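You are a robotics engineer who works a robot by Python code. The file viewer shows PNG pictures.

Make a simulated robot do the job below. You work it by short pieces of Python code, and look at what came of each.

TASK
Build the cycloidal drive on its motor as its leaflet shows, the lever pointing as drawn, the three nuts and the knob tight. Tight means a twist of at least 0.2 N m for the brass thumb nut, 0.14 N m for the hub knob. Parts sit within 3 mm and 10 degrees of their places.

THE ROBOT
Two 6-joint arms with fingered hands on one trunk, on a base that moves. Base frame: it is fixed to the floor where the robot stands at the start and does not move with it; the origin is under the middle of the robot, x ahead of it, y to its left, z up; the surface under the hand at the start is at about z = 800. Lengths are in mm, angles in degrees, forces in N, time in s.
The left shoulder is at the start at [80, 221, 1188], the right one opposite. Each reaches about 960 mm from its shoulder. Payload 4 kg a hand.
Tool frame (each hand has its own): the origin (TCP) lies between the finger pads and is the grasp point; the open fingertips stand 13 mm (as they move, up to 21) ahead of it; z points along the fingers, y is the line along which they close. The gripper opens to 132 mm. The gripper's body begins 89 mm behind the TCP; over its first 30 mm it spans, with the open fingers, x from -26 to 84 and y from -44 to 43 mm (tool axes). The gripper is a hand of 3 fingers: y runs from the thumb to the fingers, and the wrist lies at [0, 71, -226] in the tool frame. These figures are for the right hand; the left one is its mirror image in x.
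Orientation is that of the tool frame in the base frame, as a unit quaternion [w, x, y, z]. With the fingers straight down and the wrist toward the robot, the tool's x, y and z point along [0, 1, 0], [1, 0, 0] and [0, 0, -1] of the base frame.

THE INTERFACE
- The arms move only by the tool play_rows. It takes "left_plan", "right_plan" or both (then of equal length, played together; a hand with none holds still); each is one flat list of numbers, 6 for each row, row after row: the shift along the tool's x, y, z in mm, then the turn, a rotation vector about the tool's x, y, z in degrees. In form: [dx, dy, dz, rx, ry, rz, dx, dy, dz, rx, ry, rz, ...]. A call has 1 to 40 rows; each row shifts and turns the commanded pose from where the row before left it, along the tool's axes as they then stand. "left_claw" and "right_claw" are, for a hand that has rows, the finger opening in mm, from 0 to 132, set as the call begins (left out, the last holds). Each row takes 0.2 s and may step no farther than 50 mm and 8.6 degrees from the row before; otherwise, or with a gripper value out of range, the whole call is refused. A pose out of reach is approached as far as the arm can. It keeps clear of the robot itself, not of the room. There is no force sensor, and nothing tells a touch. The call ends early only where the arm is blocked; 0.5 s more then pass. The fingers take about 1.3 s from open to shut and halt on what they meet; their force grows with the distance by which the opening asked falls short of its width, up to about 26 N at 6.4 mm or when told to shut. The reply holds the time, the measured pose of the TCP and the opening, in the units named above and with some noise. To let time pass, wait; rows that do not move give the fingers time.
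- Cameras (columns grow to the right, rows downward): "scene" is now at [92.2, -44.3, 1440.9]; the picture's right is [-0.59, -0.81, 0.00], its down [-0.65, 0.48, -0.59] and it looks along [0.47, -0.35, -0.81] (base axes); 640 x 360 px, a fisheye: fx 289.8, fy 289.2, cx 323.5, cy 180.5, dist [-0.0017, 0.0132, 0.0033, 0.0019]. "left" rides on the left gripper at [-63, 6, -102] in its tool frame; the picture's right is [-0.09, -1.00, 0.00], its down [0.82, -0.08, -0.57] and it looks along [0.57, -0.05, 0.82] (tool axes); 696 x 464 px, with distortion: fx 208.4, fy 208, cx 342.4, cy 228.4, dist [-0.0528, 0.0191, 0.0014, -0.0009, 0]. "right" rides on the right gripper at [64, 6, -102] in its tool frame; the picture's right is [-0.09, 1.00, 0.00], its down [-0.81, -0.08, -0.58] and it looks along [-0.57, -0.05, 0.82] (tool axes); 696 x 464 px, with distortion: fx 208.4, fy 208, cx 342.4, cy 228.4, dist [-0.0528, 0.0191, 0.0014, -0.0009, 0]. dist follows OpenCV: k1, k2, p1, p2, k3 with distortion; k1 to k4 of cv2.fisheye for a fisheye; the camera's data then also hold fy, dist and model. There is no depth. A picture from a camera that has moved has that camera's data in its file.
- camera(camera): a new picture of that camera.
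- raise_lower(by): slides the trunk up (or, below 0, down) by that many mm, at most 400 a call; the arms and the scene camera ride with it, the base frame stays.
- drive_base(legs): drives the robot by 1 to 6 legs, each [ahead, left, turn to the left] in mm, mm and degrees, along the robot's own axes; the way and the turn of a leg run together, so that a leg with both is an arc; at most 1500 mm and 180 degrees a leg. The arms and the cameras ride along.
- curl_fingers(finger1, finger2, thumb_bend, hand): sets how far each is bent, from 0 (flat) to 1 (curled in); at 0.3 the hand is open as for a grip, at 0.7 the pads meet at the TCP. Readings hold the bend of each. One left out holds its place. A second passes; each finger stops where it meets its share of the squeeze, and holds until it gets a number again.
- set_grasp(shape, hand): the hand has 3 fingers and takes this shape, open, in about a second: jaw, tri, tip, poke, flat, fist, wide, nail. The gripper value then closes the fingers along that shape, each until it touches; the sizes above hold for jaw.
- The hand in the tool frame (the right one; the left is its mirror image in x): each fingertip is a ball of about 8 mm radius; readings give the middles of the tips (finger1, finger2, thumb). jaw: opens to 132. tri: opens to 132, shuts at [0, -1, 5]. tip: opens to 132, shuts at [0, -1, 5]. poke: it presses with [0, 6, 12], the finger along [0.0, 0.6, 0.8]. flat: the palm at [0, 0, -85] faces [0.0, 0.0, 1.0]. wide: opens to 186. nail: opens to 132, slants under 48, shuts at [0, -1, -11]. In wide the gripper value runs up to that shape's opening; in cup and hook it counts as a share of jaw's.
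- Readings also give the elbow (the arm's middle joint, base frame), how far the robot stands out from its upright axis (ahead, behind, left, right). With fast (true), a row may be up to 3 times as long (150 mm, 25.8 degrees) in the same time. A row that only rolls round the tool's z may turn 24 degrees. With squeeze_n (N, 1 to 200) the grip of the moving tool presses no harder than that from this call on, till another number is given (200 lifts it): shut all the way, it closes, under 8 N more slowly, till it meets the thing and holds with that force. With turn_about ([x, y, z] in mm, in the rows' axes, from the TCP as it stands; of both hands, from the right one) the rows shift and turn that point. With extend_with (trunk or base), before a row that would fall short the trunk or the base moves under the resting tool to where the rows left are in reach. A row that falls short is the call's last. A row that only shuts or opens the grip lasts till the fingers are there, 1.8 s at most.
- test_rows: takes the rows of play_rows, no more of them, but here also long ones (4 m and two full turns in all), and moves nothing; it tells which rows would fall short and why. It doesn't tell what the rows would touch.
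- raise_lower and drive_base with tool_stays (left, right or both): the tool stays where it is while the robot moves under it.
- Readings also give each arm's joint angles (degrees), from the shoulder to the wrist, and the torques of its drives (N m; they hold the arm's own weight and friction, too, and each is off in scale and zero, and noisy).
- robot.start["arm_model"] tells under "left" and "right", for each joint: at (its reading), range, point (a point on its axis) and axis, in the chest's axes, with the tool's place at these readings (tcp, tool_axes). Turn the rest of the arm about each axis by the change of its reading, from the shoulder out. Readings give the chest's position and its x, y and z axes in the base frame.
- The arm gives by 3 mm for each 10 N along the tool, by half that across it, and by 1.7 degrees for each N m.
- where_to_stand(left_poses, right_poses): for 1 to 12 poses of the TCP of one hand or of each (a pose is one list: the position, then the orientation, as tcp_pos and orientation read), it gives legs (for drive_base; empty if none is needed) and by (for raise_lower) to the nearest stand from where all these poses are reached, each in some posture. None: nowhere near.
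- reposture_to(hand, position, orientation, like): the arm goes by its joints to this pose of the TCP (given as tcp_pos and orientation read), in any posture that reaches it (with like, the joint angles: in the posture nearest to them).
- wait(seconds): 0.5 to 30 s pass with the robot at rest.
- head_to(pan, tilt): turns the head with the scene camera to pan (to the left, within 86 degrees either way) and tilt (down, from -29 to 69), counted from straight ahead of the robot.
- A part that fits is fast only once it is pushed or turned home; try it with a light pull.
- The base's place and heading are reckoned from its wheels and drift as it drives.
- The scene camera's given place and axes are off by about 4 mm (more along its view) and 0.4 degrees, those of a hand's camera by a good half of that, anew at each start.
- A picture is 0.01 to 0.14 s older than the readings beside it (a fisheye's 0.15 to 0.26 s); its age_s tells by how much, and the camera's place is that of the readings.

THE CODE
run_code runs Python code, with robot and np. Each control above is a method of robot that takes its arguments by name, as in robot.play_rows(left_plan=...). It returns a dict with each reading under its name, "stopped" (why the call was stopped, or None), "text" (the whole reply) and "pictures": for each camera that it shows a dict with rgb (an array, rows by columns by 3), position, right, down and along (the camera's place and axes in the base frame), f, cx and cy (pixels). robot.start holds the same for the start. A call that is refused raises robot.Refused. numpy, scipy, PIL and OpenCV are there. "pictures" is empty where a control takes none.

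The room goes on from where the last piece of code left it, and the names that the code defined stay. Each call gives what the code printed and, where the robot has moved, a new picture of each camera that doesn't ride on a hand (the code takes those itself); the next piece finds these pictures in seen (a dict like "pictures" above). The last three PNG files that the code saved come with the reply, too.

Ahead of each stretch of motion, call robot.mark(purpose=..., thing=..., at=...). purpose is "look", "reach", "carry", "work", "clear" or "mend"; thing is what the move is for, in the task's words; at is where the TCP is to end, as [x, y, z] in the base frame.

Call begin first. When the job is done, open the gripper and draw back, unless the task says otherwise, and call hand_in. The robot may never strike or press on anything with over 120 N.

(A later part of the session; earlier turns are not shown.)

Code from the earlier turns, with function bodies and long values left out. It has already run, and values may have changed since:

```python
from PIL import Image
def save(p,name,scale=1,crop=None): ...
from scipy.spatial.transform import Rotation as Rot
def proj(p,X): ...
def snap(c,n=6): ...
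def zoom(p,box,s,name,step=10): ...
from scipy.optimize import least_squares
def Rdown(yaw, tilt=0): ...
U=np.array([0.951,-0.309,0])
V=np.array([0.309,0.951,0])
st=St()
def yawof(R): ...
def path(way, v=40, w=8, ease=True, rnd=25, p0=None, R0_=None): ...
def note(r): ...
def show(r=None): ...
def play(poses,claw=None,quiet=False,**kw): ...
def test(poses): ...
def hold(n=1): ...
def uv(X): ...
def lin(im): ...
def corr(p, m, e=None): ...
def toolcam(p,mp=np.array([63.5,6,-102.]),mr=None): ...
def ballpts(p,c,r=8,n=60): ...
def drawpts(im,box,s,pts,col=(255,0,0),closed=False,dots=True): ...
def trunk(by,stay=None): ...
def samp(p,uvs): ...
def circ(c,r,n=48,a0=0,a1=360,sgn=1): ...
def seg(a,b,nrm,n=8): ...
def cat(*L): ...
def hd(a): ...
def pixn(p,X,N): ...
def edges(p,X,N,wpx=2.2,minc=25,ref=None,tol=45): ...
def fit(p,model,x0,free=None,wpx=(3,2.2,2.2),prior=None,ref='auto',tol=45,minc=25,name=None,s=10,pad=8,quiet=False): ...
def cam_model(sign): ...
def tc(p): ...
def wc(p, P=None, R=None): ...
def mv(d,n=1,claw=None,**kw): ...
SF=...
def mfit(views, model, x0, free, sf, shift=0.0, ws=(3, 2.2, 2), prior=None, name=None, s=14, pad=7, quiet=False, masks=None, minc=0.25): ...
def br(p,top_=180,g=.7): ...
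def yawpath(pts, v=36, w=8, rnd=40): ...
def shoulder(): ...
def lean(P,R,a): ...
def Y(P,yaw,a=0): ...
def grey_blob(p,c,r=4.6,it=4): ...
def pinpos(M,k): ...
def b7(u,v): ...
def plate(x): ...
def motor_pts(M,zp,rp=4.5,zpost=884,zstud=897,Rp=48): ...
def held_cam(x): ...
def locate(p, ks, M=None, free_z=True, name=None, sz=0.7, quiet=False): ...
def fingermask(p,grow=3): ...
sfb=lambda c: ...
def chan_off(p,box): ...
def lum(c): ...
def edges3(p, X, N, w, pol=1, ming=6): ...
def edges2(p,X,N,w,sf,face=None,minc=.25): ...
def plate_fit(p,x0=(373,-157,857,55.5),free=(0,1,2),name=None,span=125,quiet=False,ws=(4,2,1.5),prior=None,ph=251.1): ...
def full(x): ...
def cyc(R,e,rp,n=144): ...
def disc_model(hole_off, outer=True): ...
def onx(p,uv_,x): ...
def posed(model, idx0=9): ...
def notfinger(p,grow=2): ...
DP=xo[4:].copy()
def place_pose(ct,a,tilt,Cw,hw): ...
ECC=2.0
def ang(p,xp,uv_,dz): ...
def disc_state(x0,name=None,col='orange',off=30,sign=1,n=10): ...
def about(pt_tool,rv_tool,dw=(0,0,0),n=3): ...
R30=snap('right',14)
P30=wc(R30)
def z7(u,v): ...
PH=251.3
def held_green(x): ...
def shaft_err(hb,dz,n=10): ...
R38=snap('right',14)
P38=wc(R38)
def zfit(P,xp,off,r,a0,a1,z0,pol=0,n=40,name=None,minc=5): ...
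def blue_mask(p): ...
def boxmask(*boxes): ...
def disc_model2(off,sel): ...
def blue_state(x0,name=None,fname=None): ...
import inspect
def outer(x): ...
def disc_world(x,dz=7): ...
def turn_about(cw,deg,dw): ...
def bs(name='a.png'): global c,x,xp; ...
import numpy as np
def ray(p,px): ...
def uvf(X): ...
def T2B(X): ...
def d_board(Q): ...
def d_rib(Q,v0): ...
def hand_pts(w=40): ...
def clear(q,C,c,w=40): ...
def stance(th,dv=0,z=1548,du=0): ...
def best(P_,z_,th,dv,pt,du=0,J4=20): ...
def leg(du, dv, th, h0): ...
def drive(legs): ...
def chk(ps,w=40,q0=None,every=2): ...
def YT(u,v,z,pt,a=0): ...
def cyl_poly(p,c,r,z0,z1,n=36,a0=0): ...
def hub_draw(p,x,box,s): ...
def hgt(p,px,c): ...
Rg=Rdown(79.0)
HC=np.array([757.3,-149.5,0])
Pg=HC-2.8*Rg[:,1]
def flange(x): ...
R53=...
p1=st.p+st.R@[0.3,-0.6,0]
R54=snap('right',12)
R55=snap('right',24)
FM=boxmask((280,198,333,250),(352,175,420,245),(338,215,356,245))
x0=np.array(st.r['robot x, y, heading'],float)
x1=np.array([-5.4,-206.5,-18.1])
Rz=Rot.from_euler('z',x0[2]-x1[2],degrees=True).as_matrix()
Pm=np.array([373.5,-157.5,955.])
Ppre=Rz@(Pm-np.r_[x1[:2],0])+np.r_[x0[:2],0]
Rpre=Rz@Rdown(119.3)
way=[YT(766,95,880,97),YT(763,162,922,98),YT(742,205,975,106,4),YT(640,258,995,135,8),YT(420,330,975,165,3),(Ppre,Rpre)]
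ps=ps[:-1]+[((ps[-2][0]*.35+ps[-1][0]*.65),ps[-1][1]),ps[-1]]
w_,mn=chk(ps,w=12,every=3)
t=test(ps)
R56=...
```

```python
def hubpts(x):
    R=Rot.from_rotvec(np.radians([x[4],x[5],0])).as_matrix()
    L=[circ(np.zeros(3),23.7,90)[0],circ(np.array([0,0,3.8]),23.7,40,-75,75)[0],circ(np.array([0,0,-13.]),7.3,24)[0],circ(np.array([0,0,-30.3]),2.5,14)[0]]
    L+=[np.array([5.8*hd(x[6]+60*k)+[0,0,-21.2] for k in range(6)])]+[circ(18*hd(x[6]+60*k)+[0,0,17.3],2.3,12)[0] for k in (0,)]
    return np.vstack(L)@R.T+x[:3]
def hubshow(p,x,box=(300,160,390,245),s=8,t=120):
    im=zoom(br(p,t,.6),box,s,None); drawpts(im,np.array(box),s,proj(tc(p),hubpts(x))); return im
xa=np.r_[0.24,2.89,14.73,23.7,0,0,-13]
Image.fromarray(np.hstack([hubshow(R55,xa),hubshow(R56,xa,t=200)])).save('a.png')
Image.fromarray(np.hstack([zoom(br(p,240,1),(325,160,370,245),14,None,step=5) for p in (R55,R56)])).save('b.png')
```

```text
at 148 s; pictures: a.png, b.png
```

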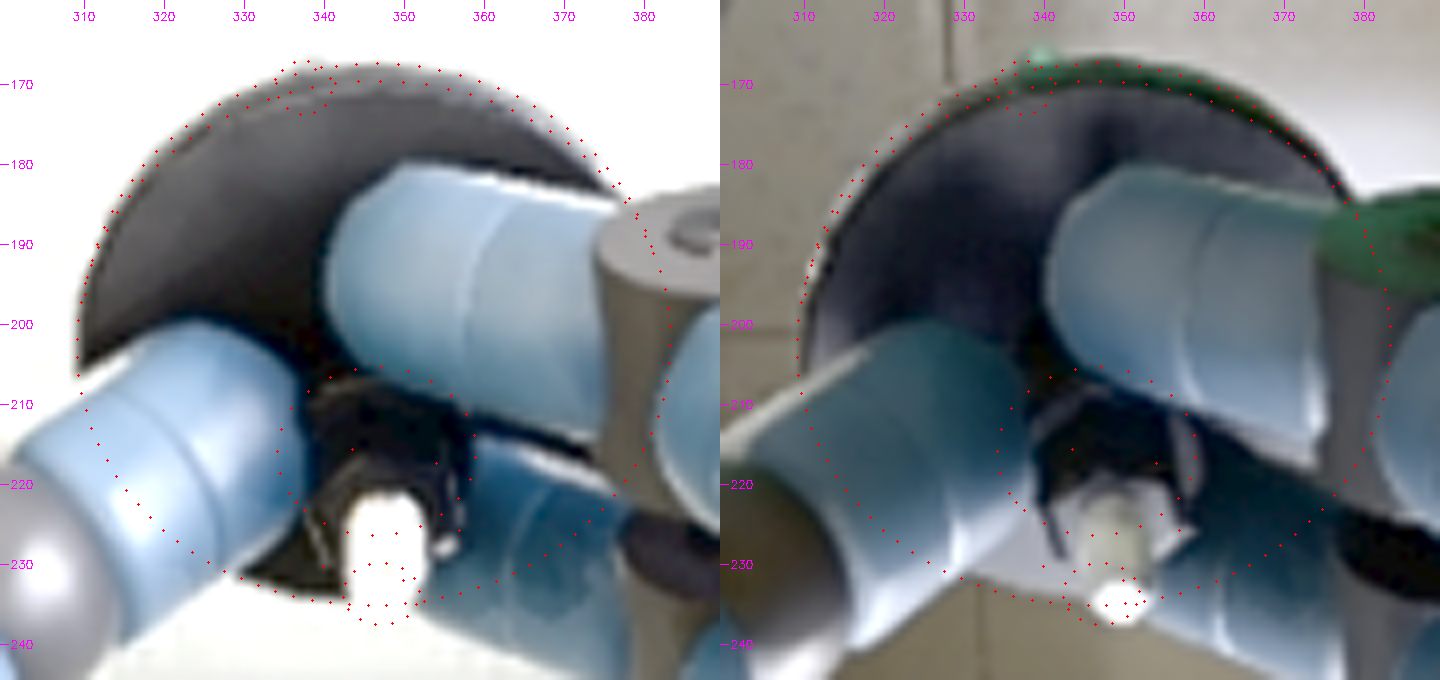

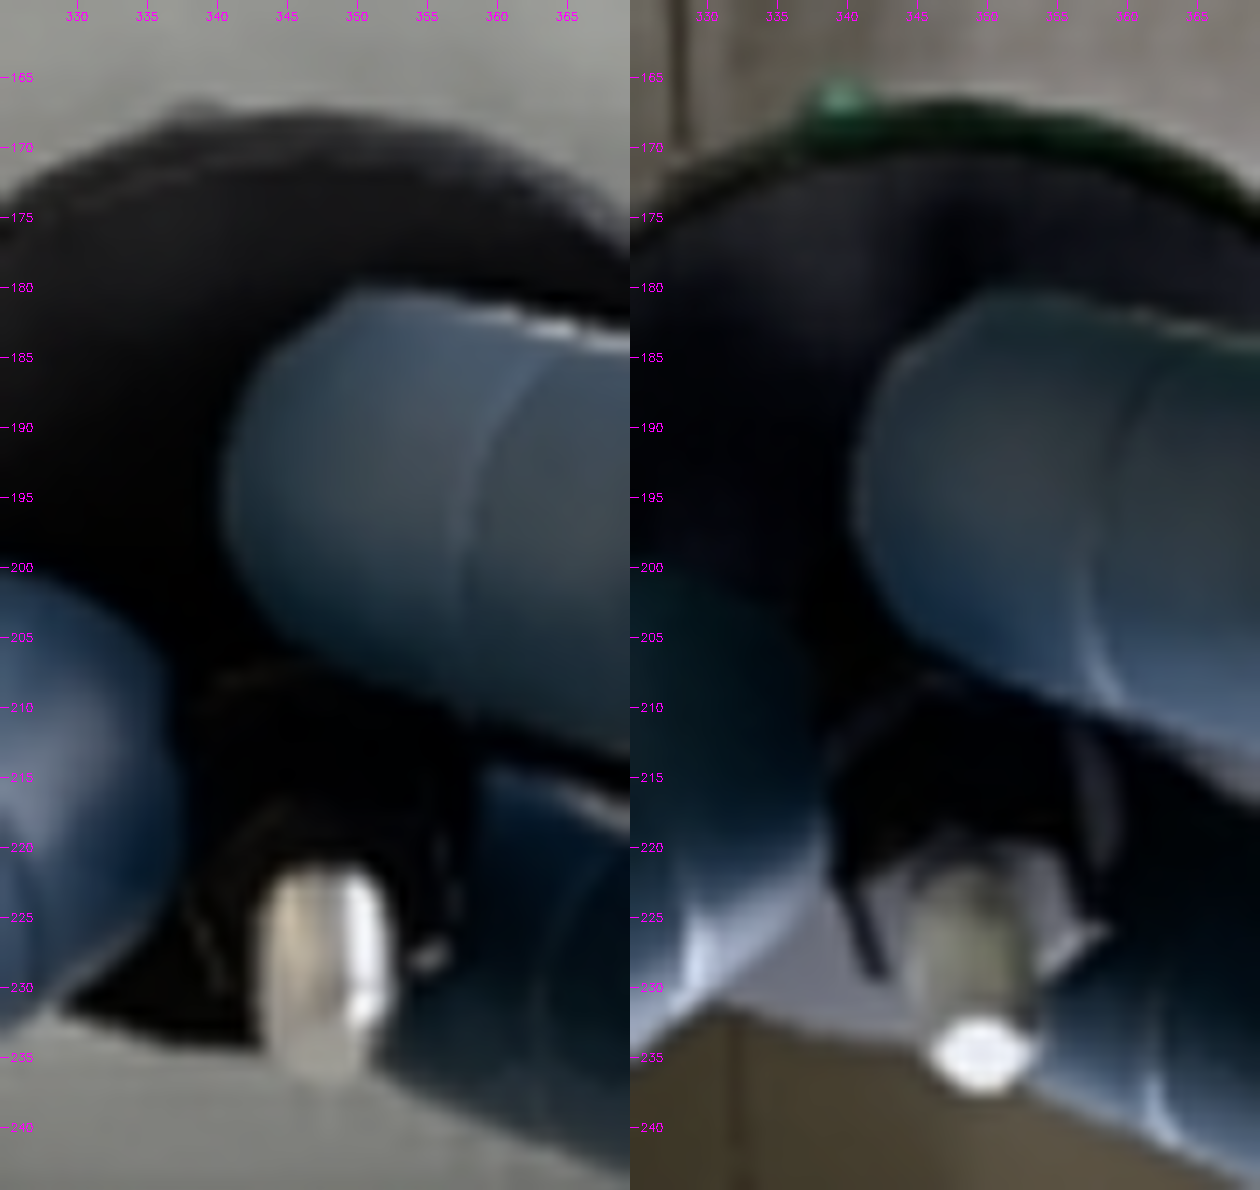

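```python
play(hold(1),squeeze_n=7); print(st.r['right_fingertips'])
R57=snap('right',12)
d=np.r_[x1[:2]-x0[:2],0]; L_=leg(d@U,d@V,x1[2]-x0[2],x0[2]+18.1); print(L_)
Image.fromarray(np.hstack([zoom(br(p,240,1),(325,160,370,245),12,None,step=5) for p in (R56,R57)])).save('b.png')
if st.r['right_width']>6:
    r=drive([L_]); print(st.r['right_fingertips'])
    R58=snap('right',12); save(br(R58,230,.8),'a.png',2)
```

```text
t 149.2 stop None tcp [291.9 357.1 952.1] d [-0.6  4.5 -2.9] drot [-0.16  0.02 -0.28] yaw 165.6 w 6.9 q [-63.7, 15.9, 0.0, 77.3, -39.2, -103.1, -79.0] tau [0.74, 14.27, 0.39, 5.91, -0.48, -0.19, 0.01] chest [67.7, 47.7, 1548.7]
[[11.9, 9.0, 4.7], [-11.7, 10.9, 4.6], [-0.2, -10.4, 2.9]]
[-98.68040985302615, -249.06326556593066, -46.6]
[-3.4, -201.4, -17.7] [396.0, 290.0, 450.0, 313.0]
t 151.9 stop None tcp [ 376.6 -151.3  952.7] d [ 1.5 -1.5 -2.3] drot [-0.14  0.08 -0.41] yaw 119.3 w 6.9 q [-63.7, 15.9, 0.0, 77.4, -39.2, -103.1, -79.0] tau [0.69, 14.08, 0.54, 5.61, -0.54, -0.28, -0.04] chest [-1.4, -201.9, 1547.3]
[[11.9, 9.0, 4.7], [-11.7, 10.9, 4.6], [-0.2, -10.4, 2.9]]
at 152 s; pictures: scene, b.png, a.png
```

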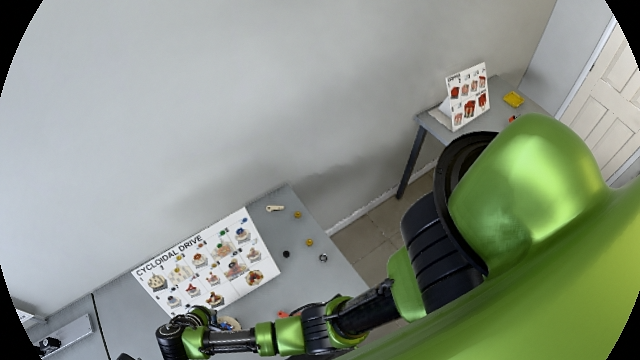

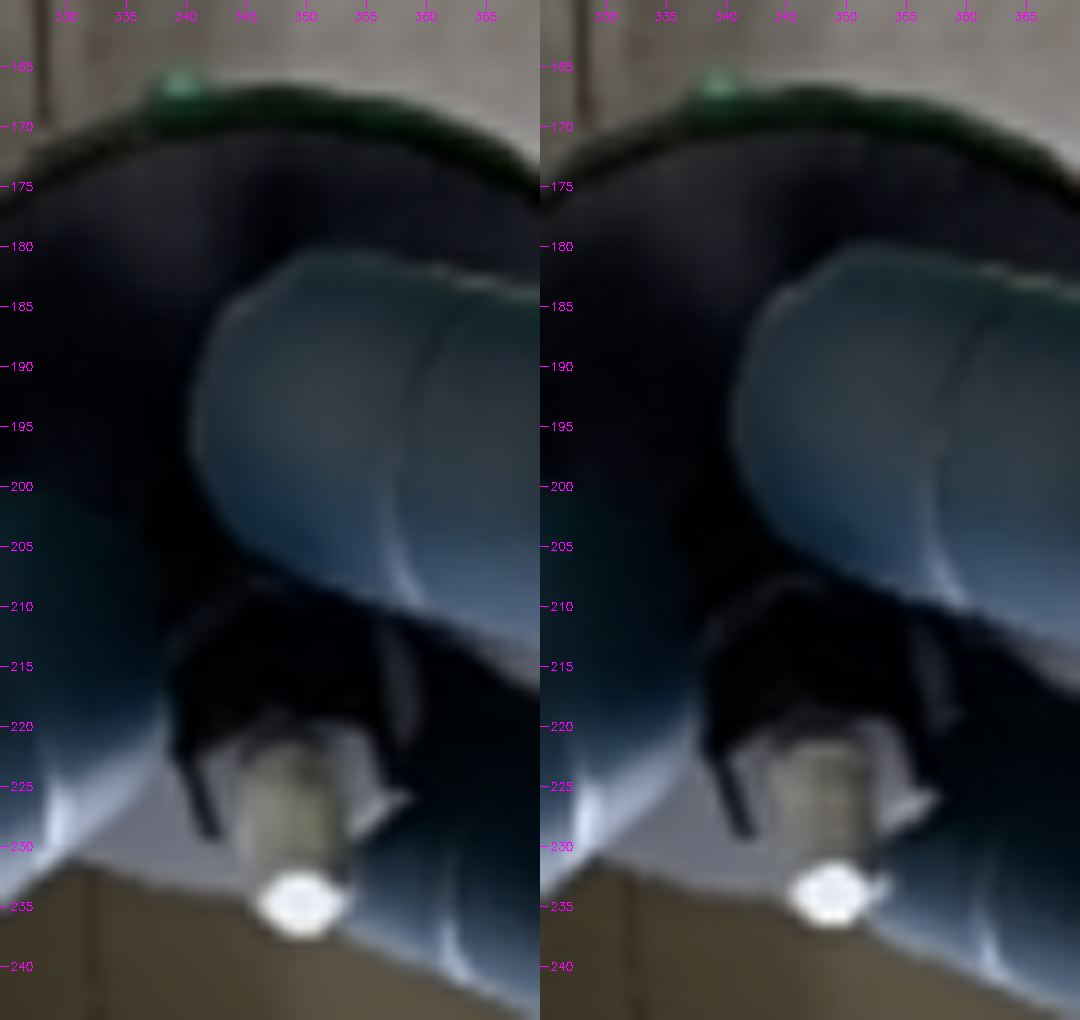

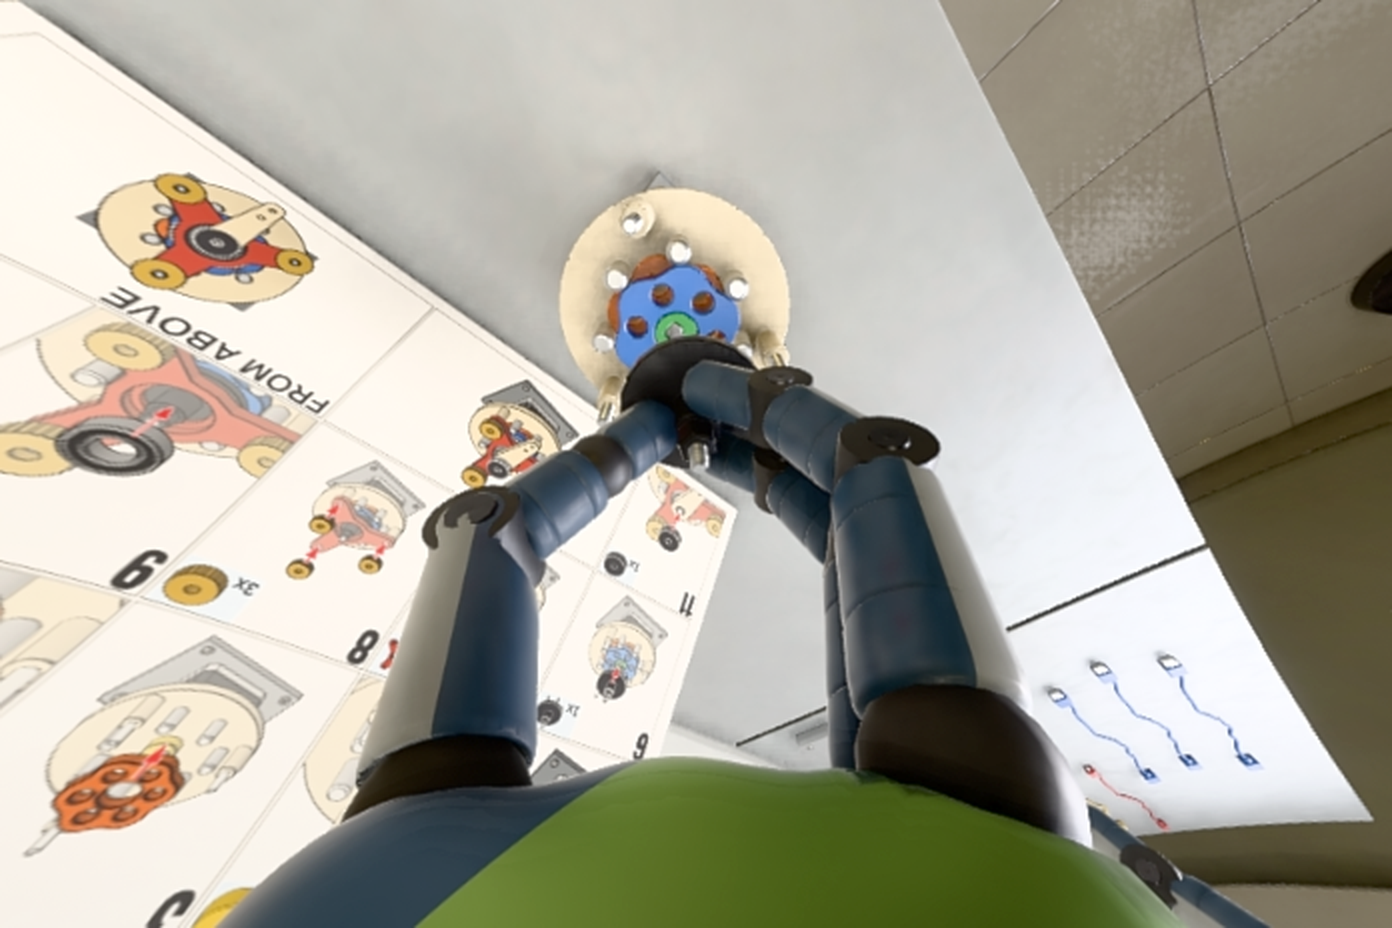

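```python
R58=snap('right',24); P58=wc(R58)
xp=plate_fit(P58,x0=np.r_[375,-153,855.7,55],ws=(6,3,1.5),span=100)
xd=mfit([P58],disc_model(0),np.r_[xp[:3]-ECC*hd(PH)+[0,0,16],103.4,DP],[0,1,3],SF['blue'],ws=(3,2,1.5),masks=[lambda u:np.hypot(u[:,0]-346,u[:,1]-203)>38],name='c.png'); print(xd[:3]-xp[:3])
print(ang(P58,xp,(316,112),39.4))
def hubfit(p,x0,tip,masks,name=None,quiet=False):
    x=np.array(x0,float); c=tc(p)
    for it in range(6):
        x[:6]=mfit([c],flange,x[:6],[0,1,2],-1,ws=(2,1.5),masks=[masks],quiet=True,prior={2:(15.0,.25)})
        def f(t):
            R=Rot.from_rotvec(np.radians([t[0],t[1],0])).as_matrix(); return np.ravel(proj(c,x[:3]+R@[0,0,-SL]))-tip
        x[4:6]=least_squares(f,x[4:6]).x
    if not quiet: print('hub',x.round(2))
    return x
Image.fromarray(np.hstack([zoom(br(p,240,1),(335,215,360,245),18,None,step=5) for p in (R53,R57,R58)])).save('a.png')
Image.fromarray(np.hstack([zoom(br(p,200,.8),(325,158,355,178),16,None,step=5) for p in (R53,R57,R58)])).save('b.png')
```

```text
fit [ 372.89 -156.    856.7    55.  ] sd [0.02 0.03 0.14] n [191] med 0.12
fit [ 373.46 -154.42  872.7   103.87    5.46    1.88   18.      4.89   10.03] sd [0.03 0.03 0.14] n [151] med 0.13
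[ 0.57  1.59 16.  ]
(np.float64(47.1), np.float64(220.33))
at 152 s; pictures: c.png, a.png, b.png
```

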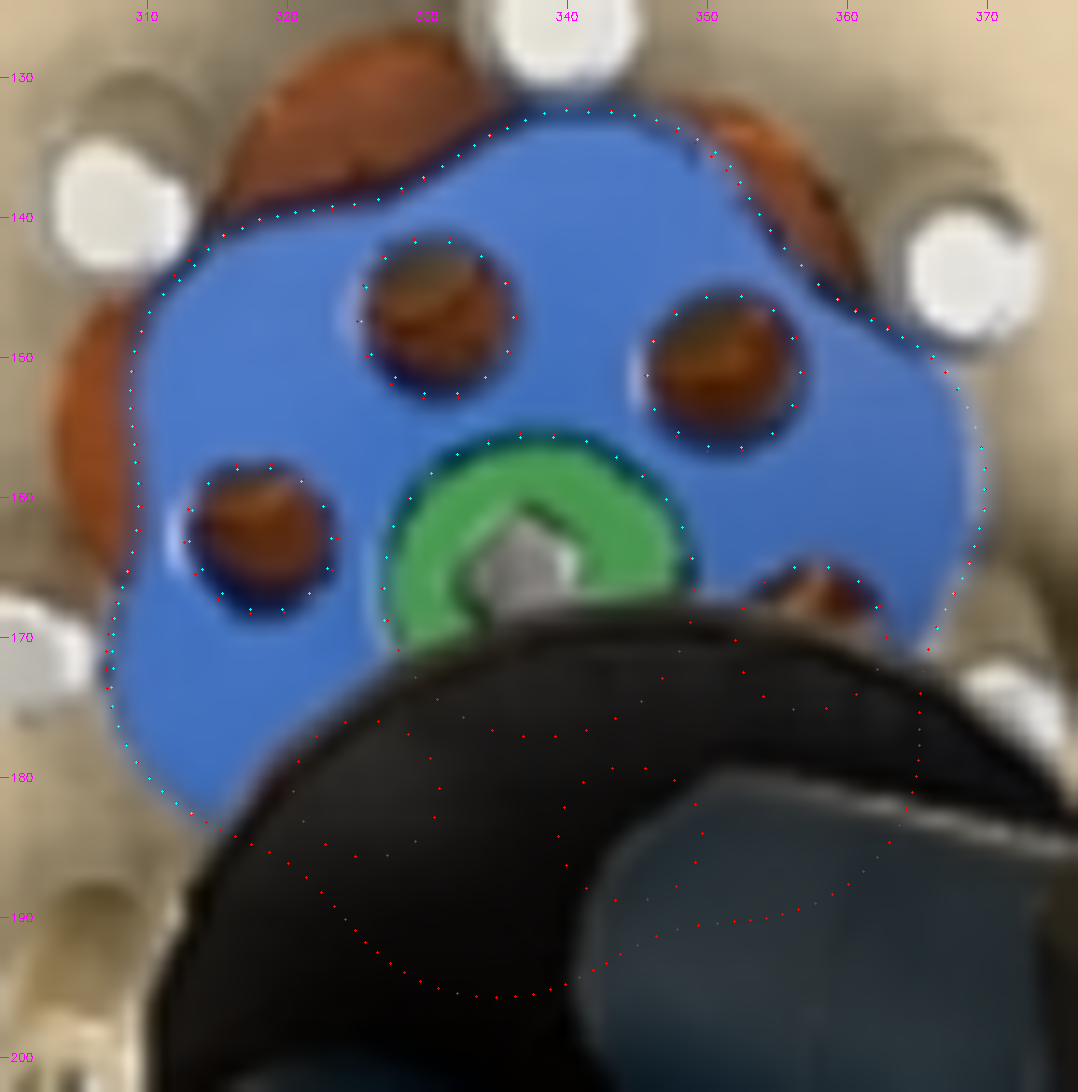

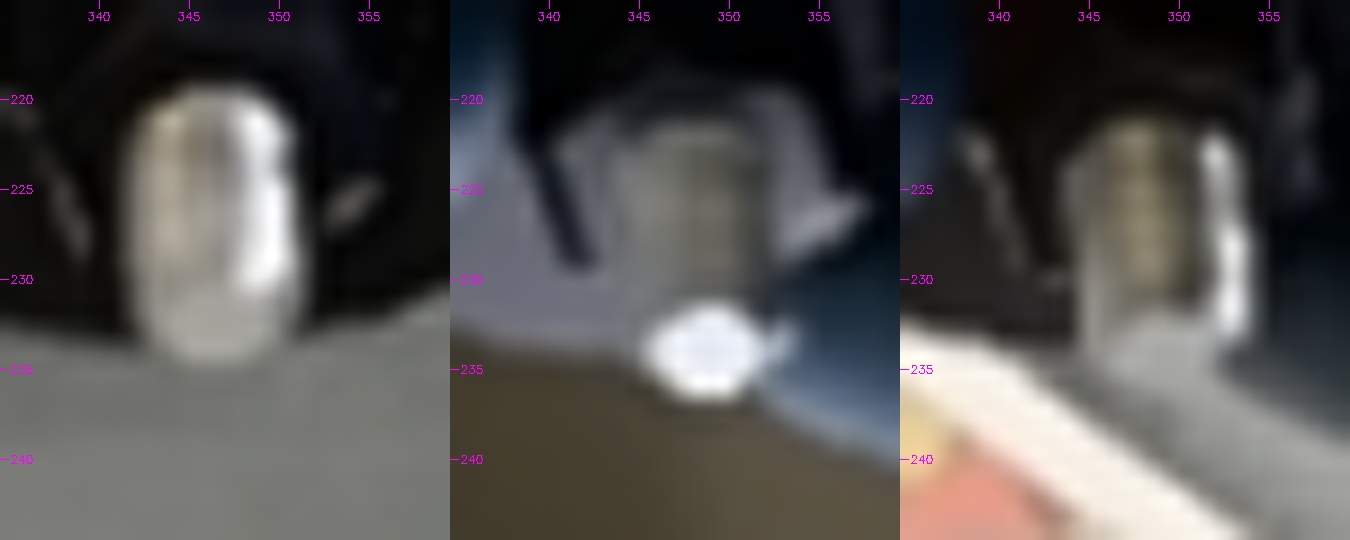

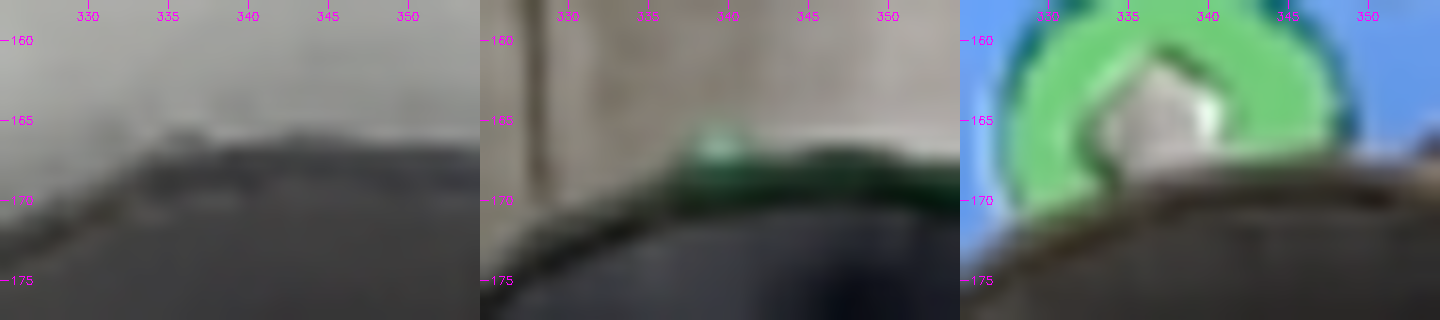

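```python
c53=tc(R53); xf53=mfit([c53],flange,np.r_[0.3,1.8,16.5,23.7,0,0],[0,1,2],-1,ws=(2,1.5),masks=[boxmask((280,198,316,250),(366,175,420,245),(338,215,356,245))])
for SL in (29.5,30.3,31): print(SL,proj(c53,xf53[:3]+[0,0,-SL]))
def pin_angle(p,x,px):
    R=Rot.from_rotvec(np.radians([x[4],x[5],0])).as_matrix(); c=tc(p)
    f=lambda a: np.ravel(proj(c,x[:3]+R@(19.5*hd(a[0])+[0,0,17.0])))[0]-px[0]
    a=least_squares(f,[-13.]).x[0]; return a,np.ravel(proj(c,x[:3]+R@(19.5*hd(a)+[0,0,17.0])))
print(pin_angle(R53,xf53,(336,166.2)))
for Pk,Rk in ((P30,R30),(P38,R38)):
    xq=plate_fit(Pk,x0=st.xp,quiet=True)
    xo=mfit([Pk],disc_model(30),np.r_[xq[:3]+ECC*hd(PH)+[0,0,8.7],PH,DP],[0,1,3],SF['orange'],ws=(3,2,1.5),masks=[notfinger(Rk)]); print(xo[:3]-xq[:3])
```

```text
fit [ 0.55  2.   16.25 23.7   0.    0.  ] sd [0.1  0.08 0.22] n [44] med 0.19
29.5 [345.35 230.83]
30.3 [345.37 231.72]
31 [345.39 232.5 ]
(np.float64(-11.889490173944614), array([336.  , 167.31]))
fit [ 373.37 -159.9   864.29  250.92    5.46    1.88   18.      4.89   10.03] sd [0.02 0.02 0.09] n [217] med 0.15
[-0.78 -2.38  8.7 ]
fit [ 372.38 -159.61  864.58  251.54    5.46    1.88   18.      4.89   10.03] sd [0.03 0.03 0.14] n [116] med 0.27
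[-0.7  -2.42  8.7 ]
at 152 s; pictures: none, as the robot has not moved
```

```python
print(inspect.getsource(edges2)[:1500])
SL=30.8
def hubR(x): return Rot.from_rotvec(np.radians([x[4],x[5],0])).as_matrix()
x53=np.r_[0.45,2.75,16.35,23.7,0,0]
def f(t): return np.ravel(proj(c53,np.r_[t,16.35]+[0,0,-SL]))-[346.65,232.4]
x53[:2]=least_squares(f,x53[:2]).x; print(x53)
def flpts(x):
    a=circ(np.zeros(3),x[3],72,80,290); b=circ(np.array([0,0,3.8]),x[3],48,-65,75); X,N=cat(a,b); R=hubR(x); return X@R.T+x[:3],N@R.T
def resid(p,x,m):
    c=tc(p); X,N=flpts(x); E,n=edges2(c,X,N,2.5,-1,minc=4); u=proj(c,X); r=((E-u)*n).sum(1); r[~m(u)]=np.nan; return r
angs=np.r_[np.linspace(80,290,72),np.linspace(-65,75,48)]
r53=resid(R53,x53,boxmask((280,200,316,250),(366,178,420,203),(366,211,420,245),(340,215,354,245)))
x58=np.r_[1.0,3.9,15.1,23.7,0,0]; M58=boxmask((280,203,333,250),(374,182,420,245),(343,205,420,245))
r57=resid(R57,x58,M58); r58=resid(R58,x58,M58)
for i in range(0,120,3): print(round(angs[i]),r53[i].round(2),r57[i].round(2),r58[i].round(2))
```

```text
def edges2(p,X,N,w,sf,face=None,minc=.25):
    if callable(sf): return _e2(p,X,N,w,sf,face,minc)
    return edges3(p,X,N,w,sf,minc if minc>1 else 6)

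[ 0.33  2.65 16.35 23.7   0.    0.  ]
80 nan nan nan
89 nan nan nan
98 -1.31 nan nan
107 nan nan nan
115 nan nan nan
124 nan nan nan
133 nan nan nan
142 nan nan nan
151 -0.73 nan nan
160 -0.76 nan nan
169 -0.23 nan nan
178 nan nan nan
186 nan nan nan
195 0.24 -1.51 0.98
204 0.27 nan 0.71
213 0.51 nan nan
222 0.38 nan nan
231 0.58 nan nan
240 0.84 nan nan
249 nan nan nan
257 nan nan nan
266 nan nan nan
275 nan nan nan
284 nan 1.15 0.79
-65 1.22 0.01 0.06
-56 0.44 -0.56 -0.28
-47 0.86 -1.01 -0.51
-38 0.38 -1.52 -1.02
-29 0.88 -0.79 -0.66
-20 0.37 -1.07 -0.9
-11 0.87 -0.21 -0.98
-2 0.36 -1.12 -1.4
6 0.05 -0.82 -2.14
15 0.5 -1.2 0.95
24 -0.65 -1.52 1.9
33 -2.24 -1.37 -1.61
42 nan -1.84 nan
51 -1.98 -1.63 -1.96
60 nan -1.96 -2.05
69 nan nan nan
at 152 s; pictures: none, as the robot has not moved
```

```python
HB=np.array([0.9,3.5,15.1]); HT=np.array([0.5,1.4]); HA=-10.5
def hub_pose(Cw,hw):
    # Cw: where the flange's top centre is to be; hw: world heading of the pin nearest the tool's x
    return place_pose(HB,HA,HT,Cw,hw)
Rd=Rot.from_rotvec(np.radians([HT[0],HT[1],0])).as_matrix(); print('tips',HB+Rd@[0,0,17.3],'stud',proj(tc(R58),HB+Rd@[0,0,-SL]))
Ct=xp[:3]+[-0.15,-0.45,0]
T,Rr=hub_pose(Ct+[0,0,16+17.3+3],222.5); print(T,yawof(Rr))
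ps=path([(T+[0,0,15],Rr),(T,Rr)],v=12,rnd=6)
play(ps)
R59=snap('right',24); P59=wc(R59); xp=plate_fit(P59,x0=xp)
zoom(br(R59,220,.8),(270,115,420,260),8,'a.png'); zoom(br(R59,200,.8),(315,150,380,185),20,'b.png',step=5); print(st.r['right_fingertips'])
```

```text
tips [ 1.32  3.35 32.39] stud [348.86 233.92]
[ 375.12 -159.25  908.08] 122.00610854225182
t 153.6 stop None tcp [ 375.3 -162.3  905.6] d [ 0.2 -3.  -2.5] drot [ 0.15  0.11 -0.53] yaw 121.5 w 6.9 q [-62.8, 14.2, 0.0, 71.8, -38.5, -94.5, -75.9] tau [0.51, 12.9, 0.48, 5.96, -0.51, -0.11, 0.03] chest [-2.6, -204.5, 1547.1]
fit [ 373.31 -154.65  856.22   55.  ] sd [0.02 0.03 0.08] n [170] med 0.16
[[11.9, 9.0, 4.7], [-11.7, 10.9, 4.6], [-0.2, -10.4, 2.9]]
at 154 s; pictures: scene, a.png, b.png
```

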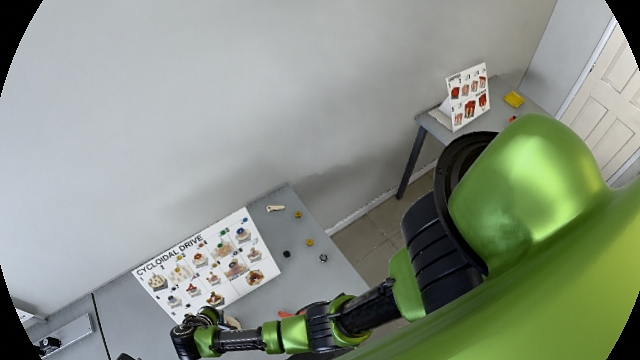

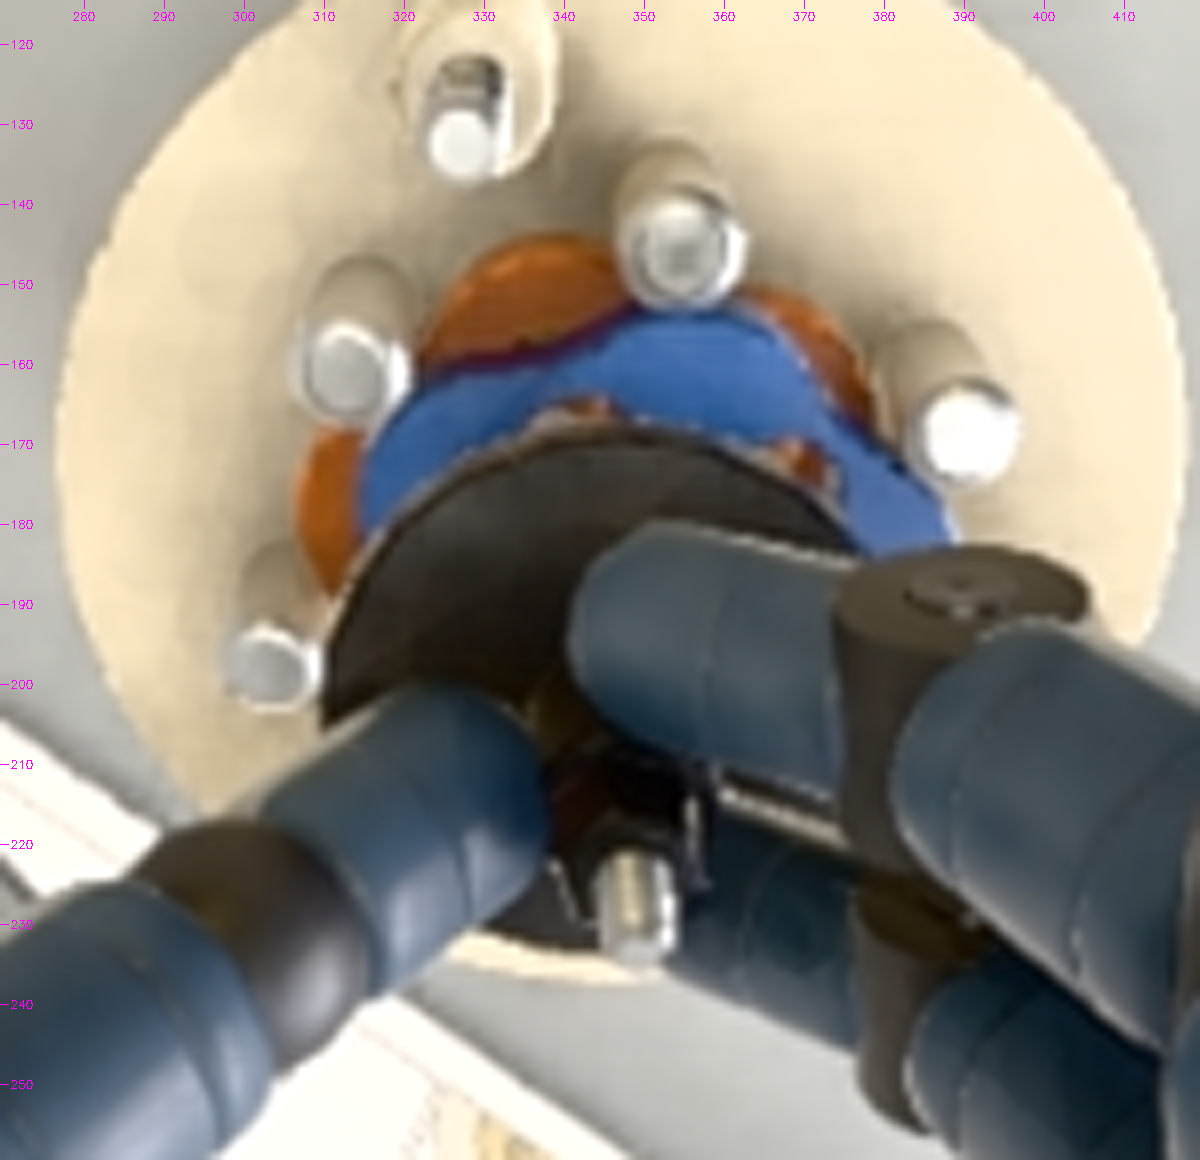

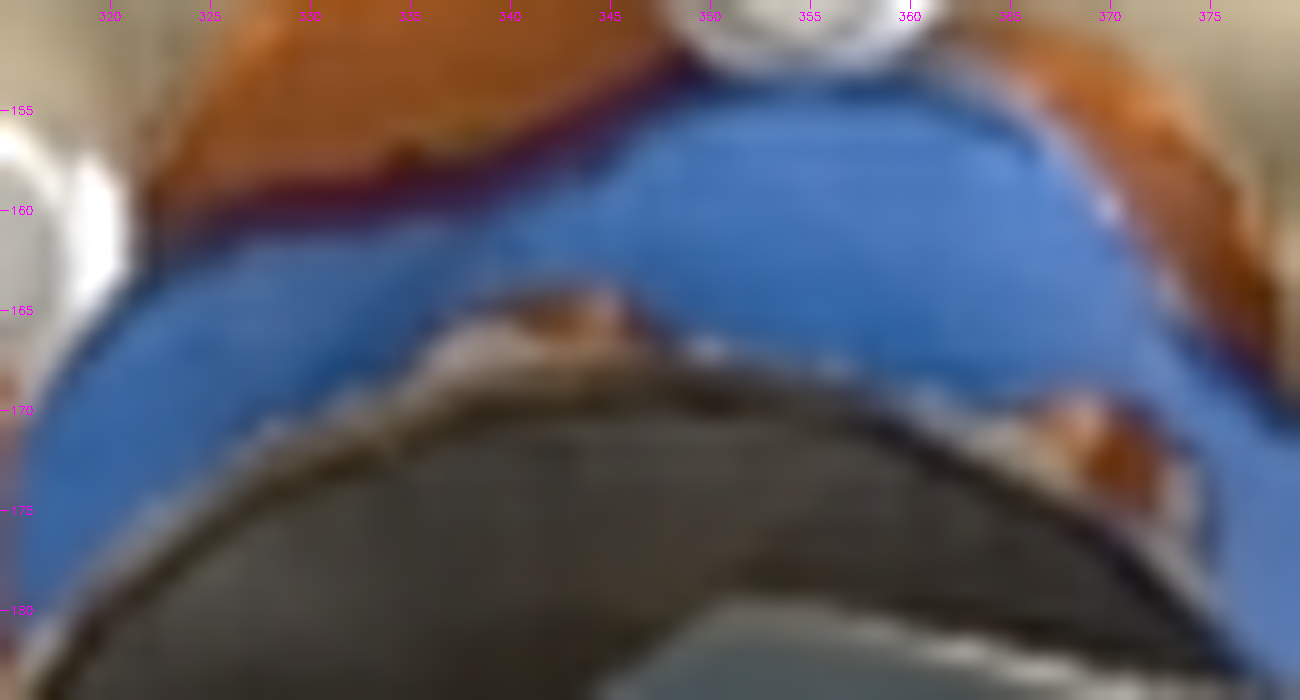

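```python
def hub_err(name=None):
    global xp
    p=snap('right',14); P=wc(p); xp=plate_fit(P,x0=xp,quiet=True); st.last=p
    tips=st.p+st.R@(HB+Rd@[0,0,17.3]); e=tips-(xp[:3]+[-0.15,-0.45,0])
    print('plate',xp[:3].round(2),'tips - target',e.round(2),'stud heading',ang(P,xp,studpx(p,P),39.4))
    if name: zoom(br(p,220,.8),(270,115,420,260),8,name)
    return e
def studpx(p,P):
    u=np.ravel(proj(P,xp[:3]+47*hd(221.3)+[0,0,39.4])); return u
r=robot.wait(seconds=1.0); note(r); show()
e=hub_err()
mv([-e[0],-e[1],-1.5],1); e=hub_err('a.png')
```

```text
t 154.6 stop None tcp [ 375.2 -162.3  905.6] d [ 0.1 -3.  -2.5] drot [ 0.15  0.11 -0.53] yaw 121.5 w 6.9 q [-62.8, 14.2, 0.0, 71.9, -38.5, -94.5, -75.9] tau [0.46, 13.51, 0.38, 5.77, -0.49, -0.18, 0.01] chest [-2.6, -204.4, 1547.1]
plate [ 373.44 -154.66  856.15] tips - target [-0.55 -1.34 19.55] stud heading (np.float64(47.0), np.float64(221.3))
t 155.1 stop None tcp [ 374.7 -161.3  904.2] d [-1.  -3.4 -2.4] drot [ 0.15  0.11 -0.53] yaw 121.5 w 7.5 q [-62.9, 14.5, 0.0, 71.1, -38.5, -94.3, -75.6] tau [0.61, 14.0, 0.53, 5.55, -0.48, -0.11, 0.02] chest [-2.6, -204.4, 1547.1]
plate [ 373.55 -154.62  856.44] tips - target [-0.1  -0.04 17.76] stud heading (np.float64(47.0), np.float64(221.3))
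at 155 s; pictures: scene, a.png
```

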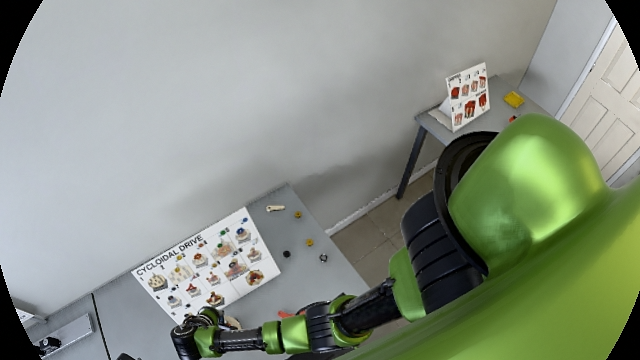

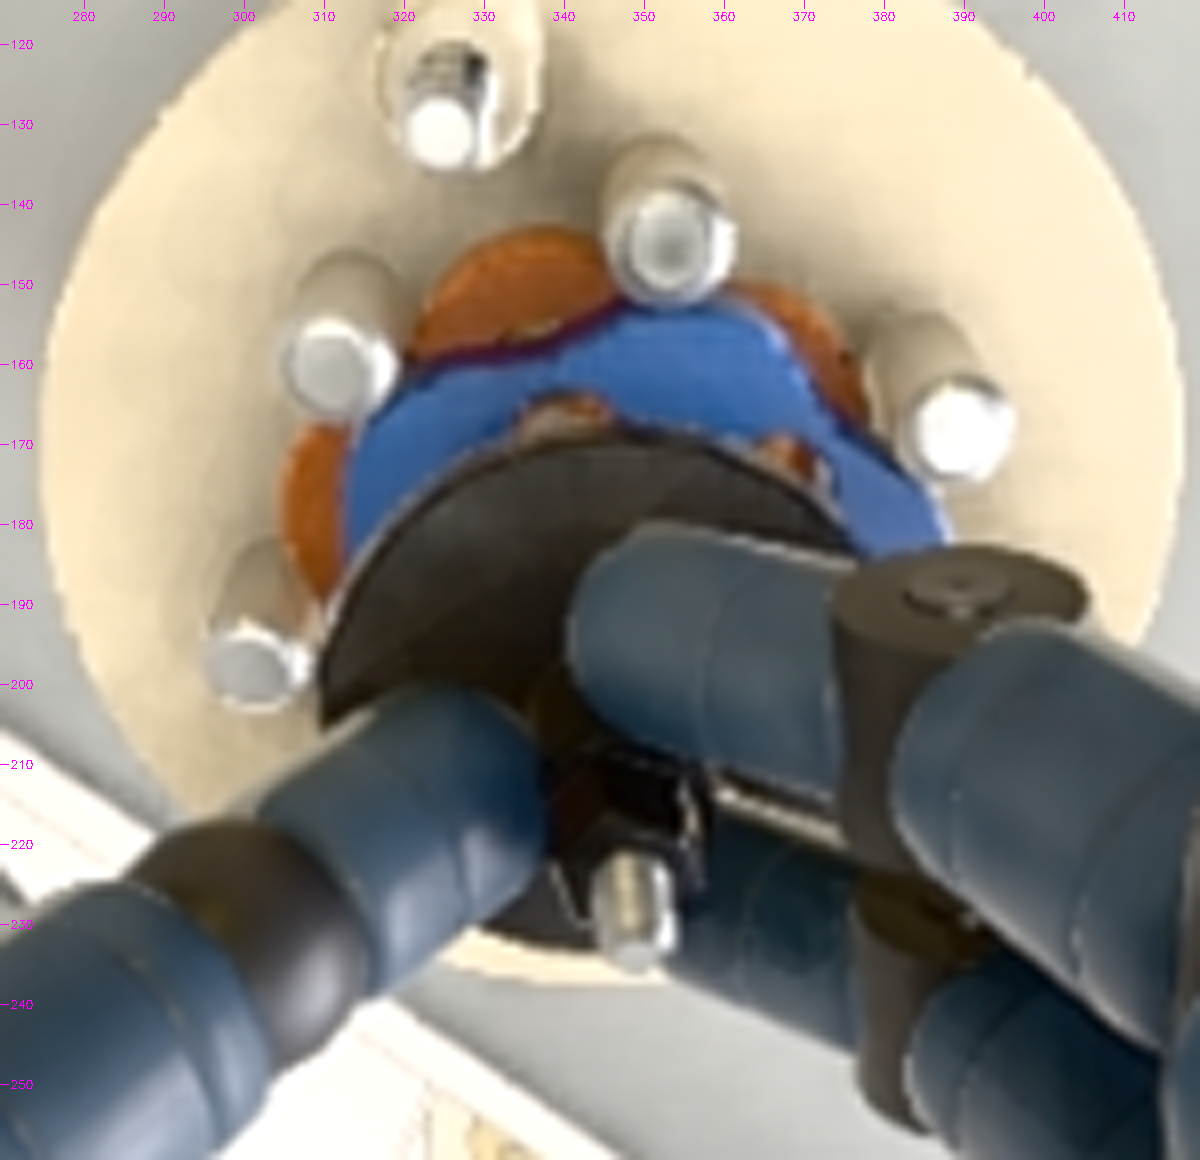

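```python
P=wc(st.last); print(ang(P,xp,(324.7,131),39.4),ang(P,xp,(353.3,144.5),18.1),ang(P,xp,(310.7,160.7),18.1),ang(P,xp,(389.2,168.5),18.1))
mv([0.05,0,-7.5],3); e=hub_err(); Ra=st.last
if np.hypot(e[0],e[1])>.35:
    mv([-e[0],-e[1],0],1); e=hub_err(); Ra=st.last
if np.hypot(e[0],e[1])<.6:
    mv([0,0,-3.5],3); e=hub_err()
Image.fromarray(np.hstack([zoom(br(p,220,.8),(295,140,395,250),7,None) for p in (Ra,st.last)])).save('a.png'); print(st.r['right_fingertips'])
```

```text
(np.float64(46.97), np.float64(221.74)) (np.float64(33.5), np.float64(200.47)) (np.float64(33.09), np.float64(251.98)) (np.float64(33.13), np.float64(149.44))
t 156.2 stop None tcp [ 376.4 -159.8  898.8] d [ 0.7 -1.9 -0.3] drot [ 0.18  0.   -0.67] yaw 121.3 w 5.1 q [-62.9, 14.8, 0.0, 69.8, -38.4, -93.3, -74.9] tau [0.57, 11.17, 0.56, 4.85, -0.1, -0.24, -0.06] chest [-2.8, -204.4, 1547.1]
plate [ 373.32 -155.41  854.9 ] tips - target [ 0.17  0.75 11.8 ] stud heading (np.float64(47.0), np.float64(221.3))
t 156.6 stop None tcp [ 376.3 -159.5  898.9] d [ 0.8 -0.8 -0.2] drot [ 0.18 -0.   -0.53] yaw 121.5 w 4.1 q [-63.0, 14.8, 0.0, 69.8, -38.4, -93.3, -74.9] tau [0.74, 11.01, 0.35, 4.48, -0.25, -0.22, -0.05] chest [-2.9, -204.4, 1547.1]
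plate [ 373.21 -156.39  854.77] tips - target [ 0.11  0.98 11.93] stud heading (np.float64(47.0), np.float64(221.3))
[[12.7, 4.4, 2.9], [-11.7, 5.4, 2.9], [0.1, -4.8, 2.4]]
at 157 s; pictures: scene, a.png
```

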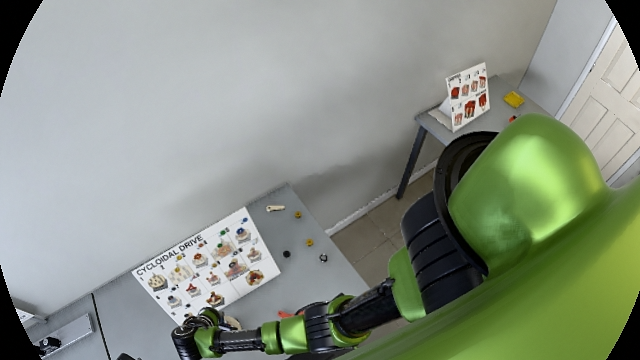

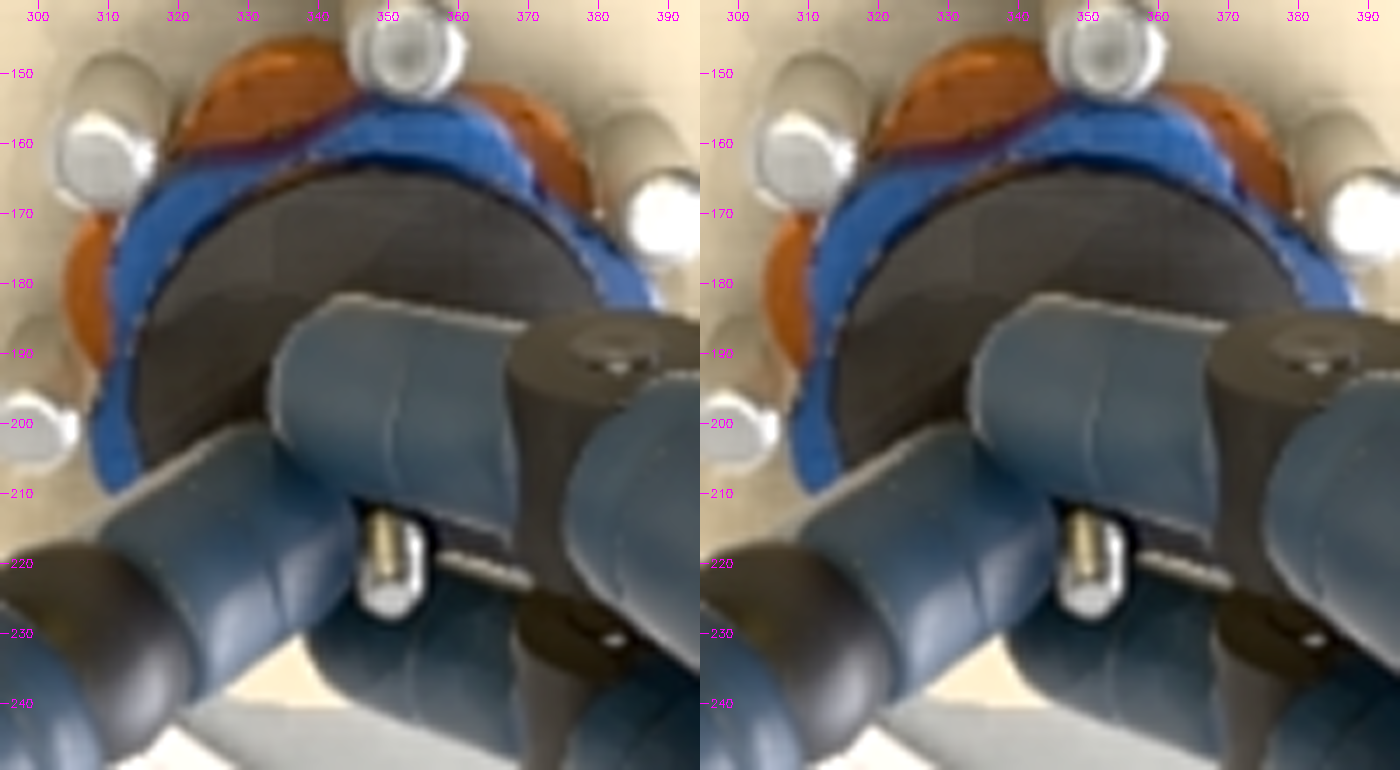

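```python
R60=st.last; P60=wc(R60)
def f(z): return np.ravel(proj(P60,np.r_[z[:2],z[2]+SL]))-[350.3,224.5]
def flw(x): return circ(x[:3],23.7,90,110,320)
xf=mfit([P60],flw,np.r_[xp[:2],xp[2]+20.5],[0,1,2],-1,ws=(3,2),masks=[boxmask((300,201,420,260),(335,183,420,260))],name='a.png'); print(xf-xp[:3])
for h in (19.5,20,20.5,21,22): print(h,proj(P60,np.r_[xf[:2],xp[2]+h+SL]))
```

```text
fit [ 372.74 -155.14  872.55] sd [0.13 0.08 0.48] n [71] med 0.26
[-0.47  1.24 17.78]
19.5 [349.71 223.13]
20 [349.75 223.64]
20.5 [349.79 224.16]
21 [349.82 224.68]
22 [349.9  225.73]
at 157 s; pictures: a.png
```

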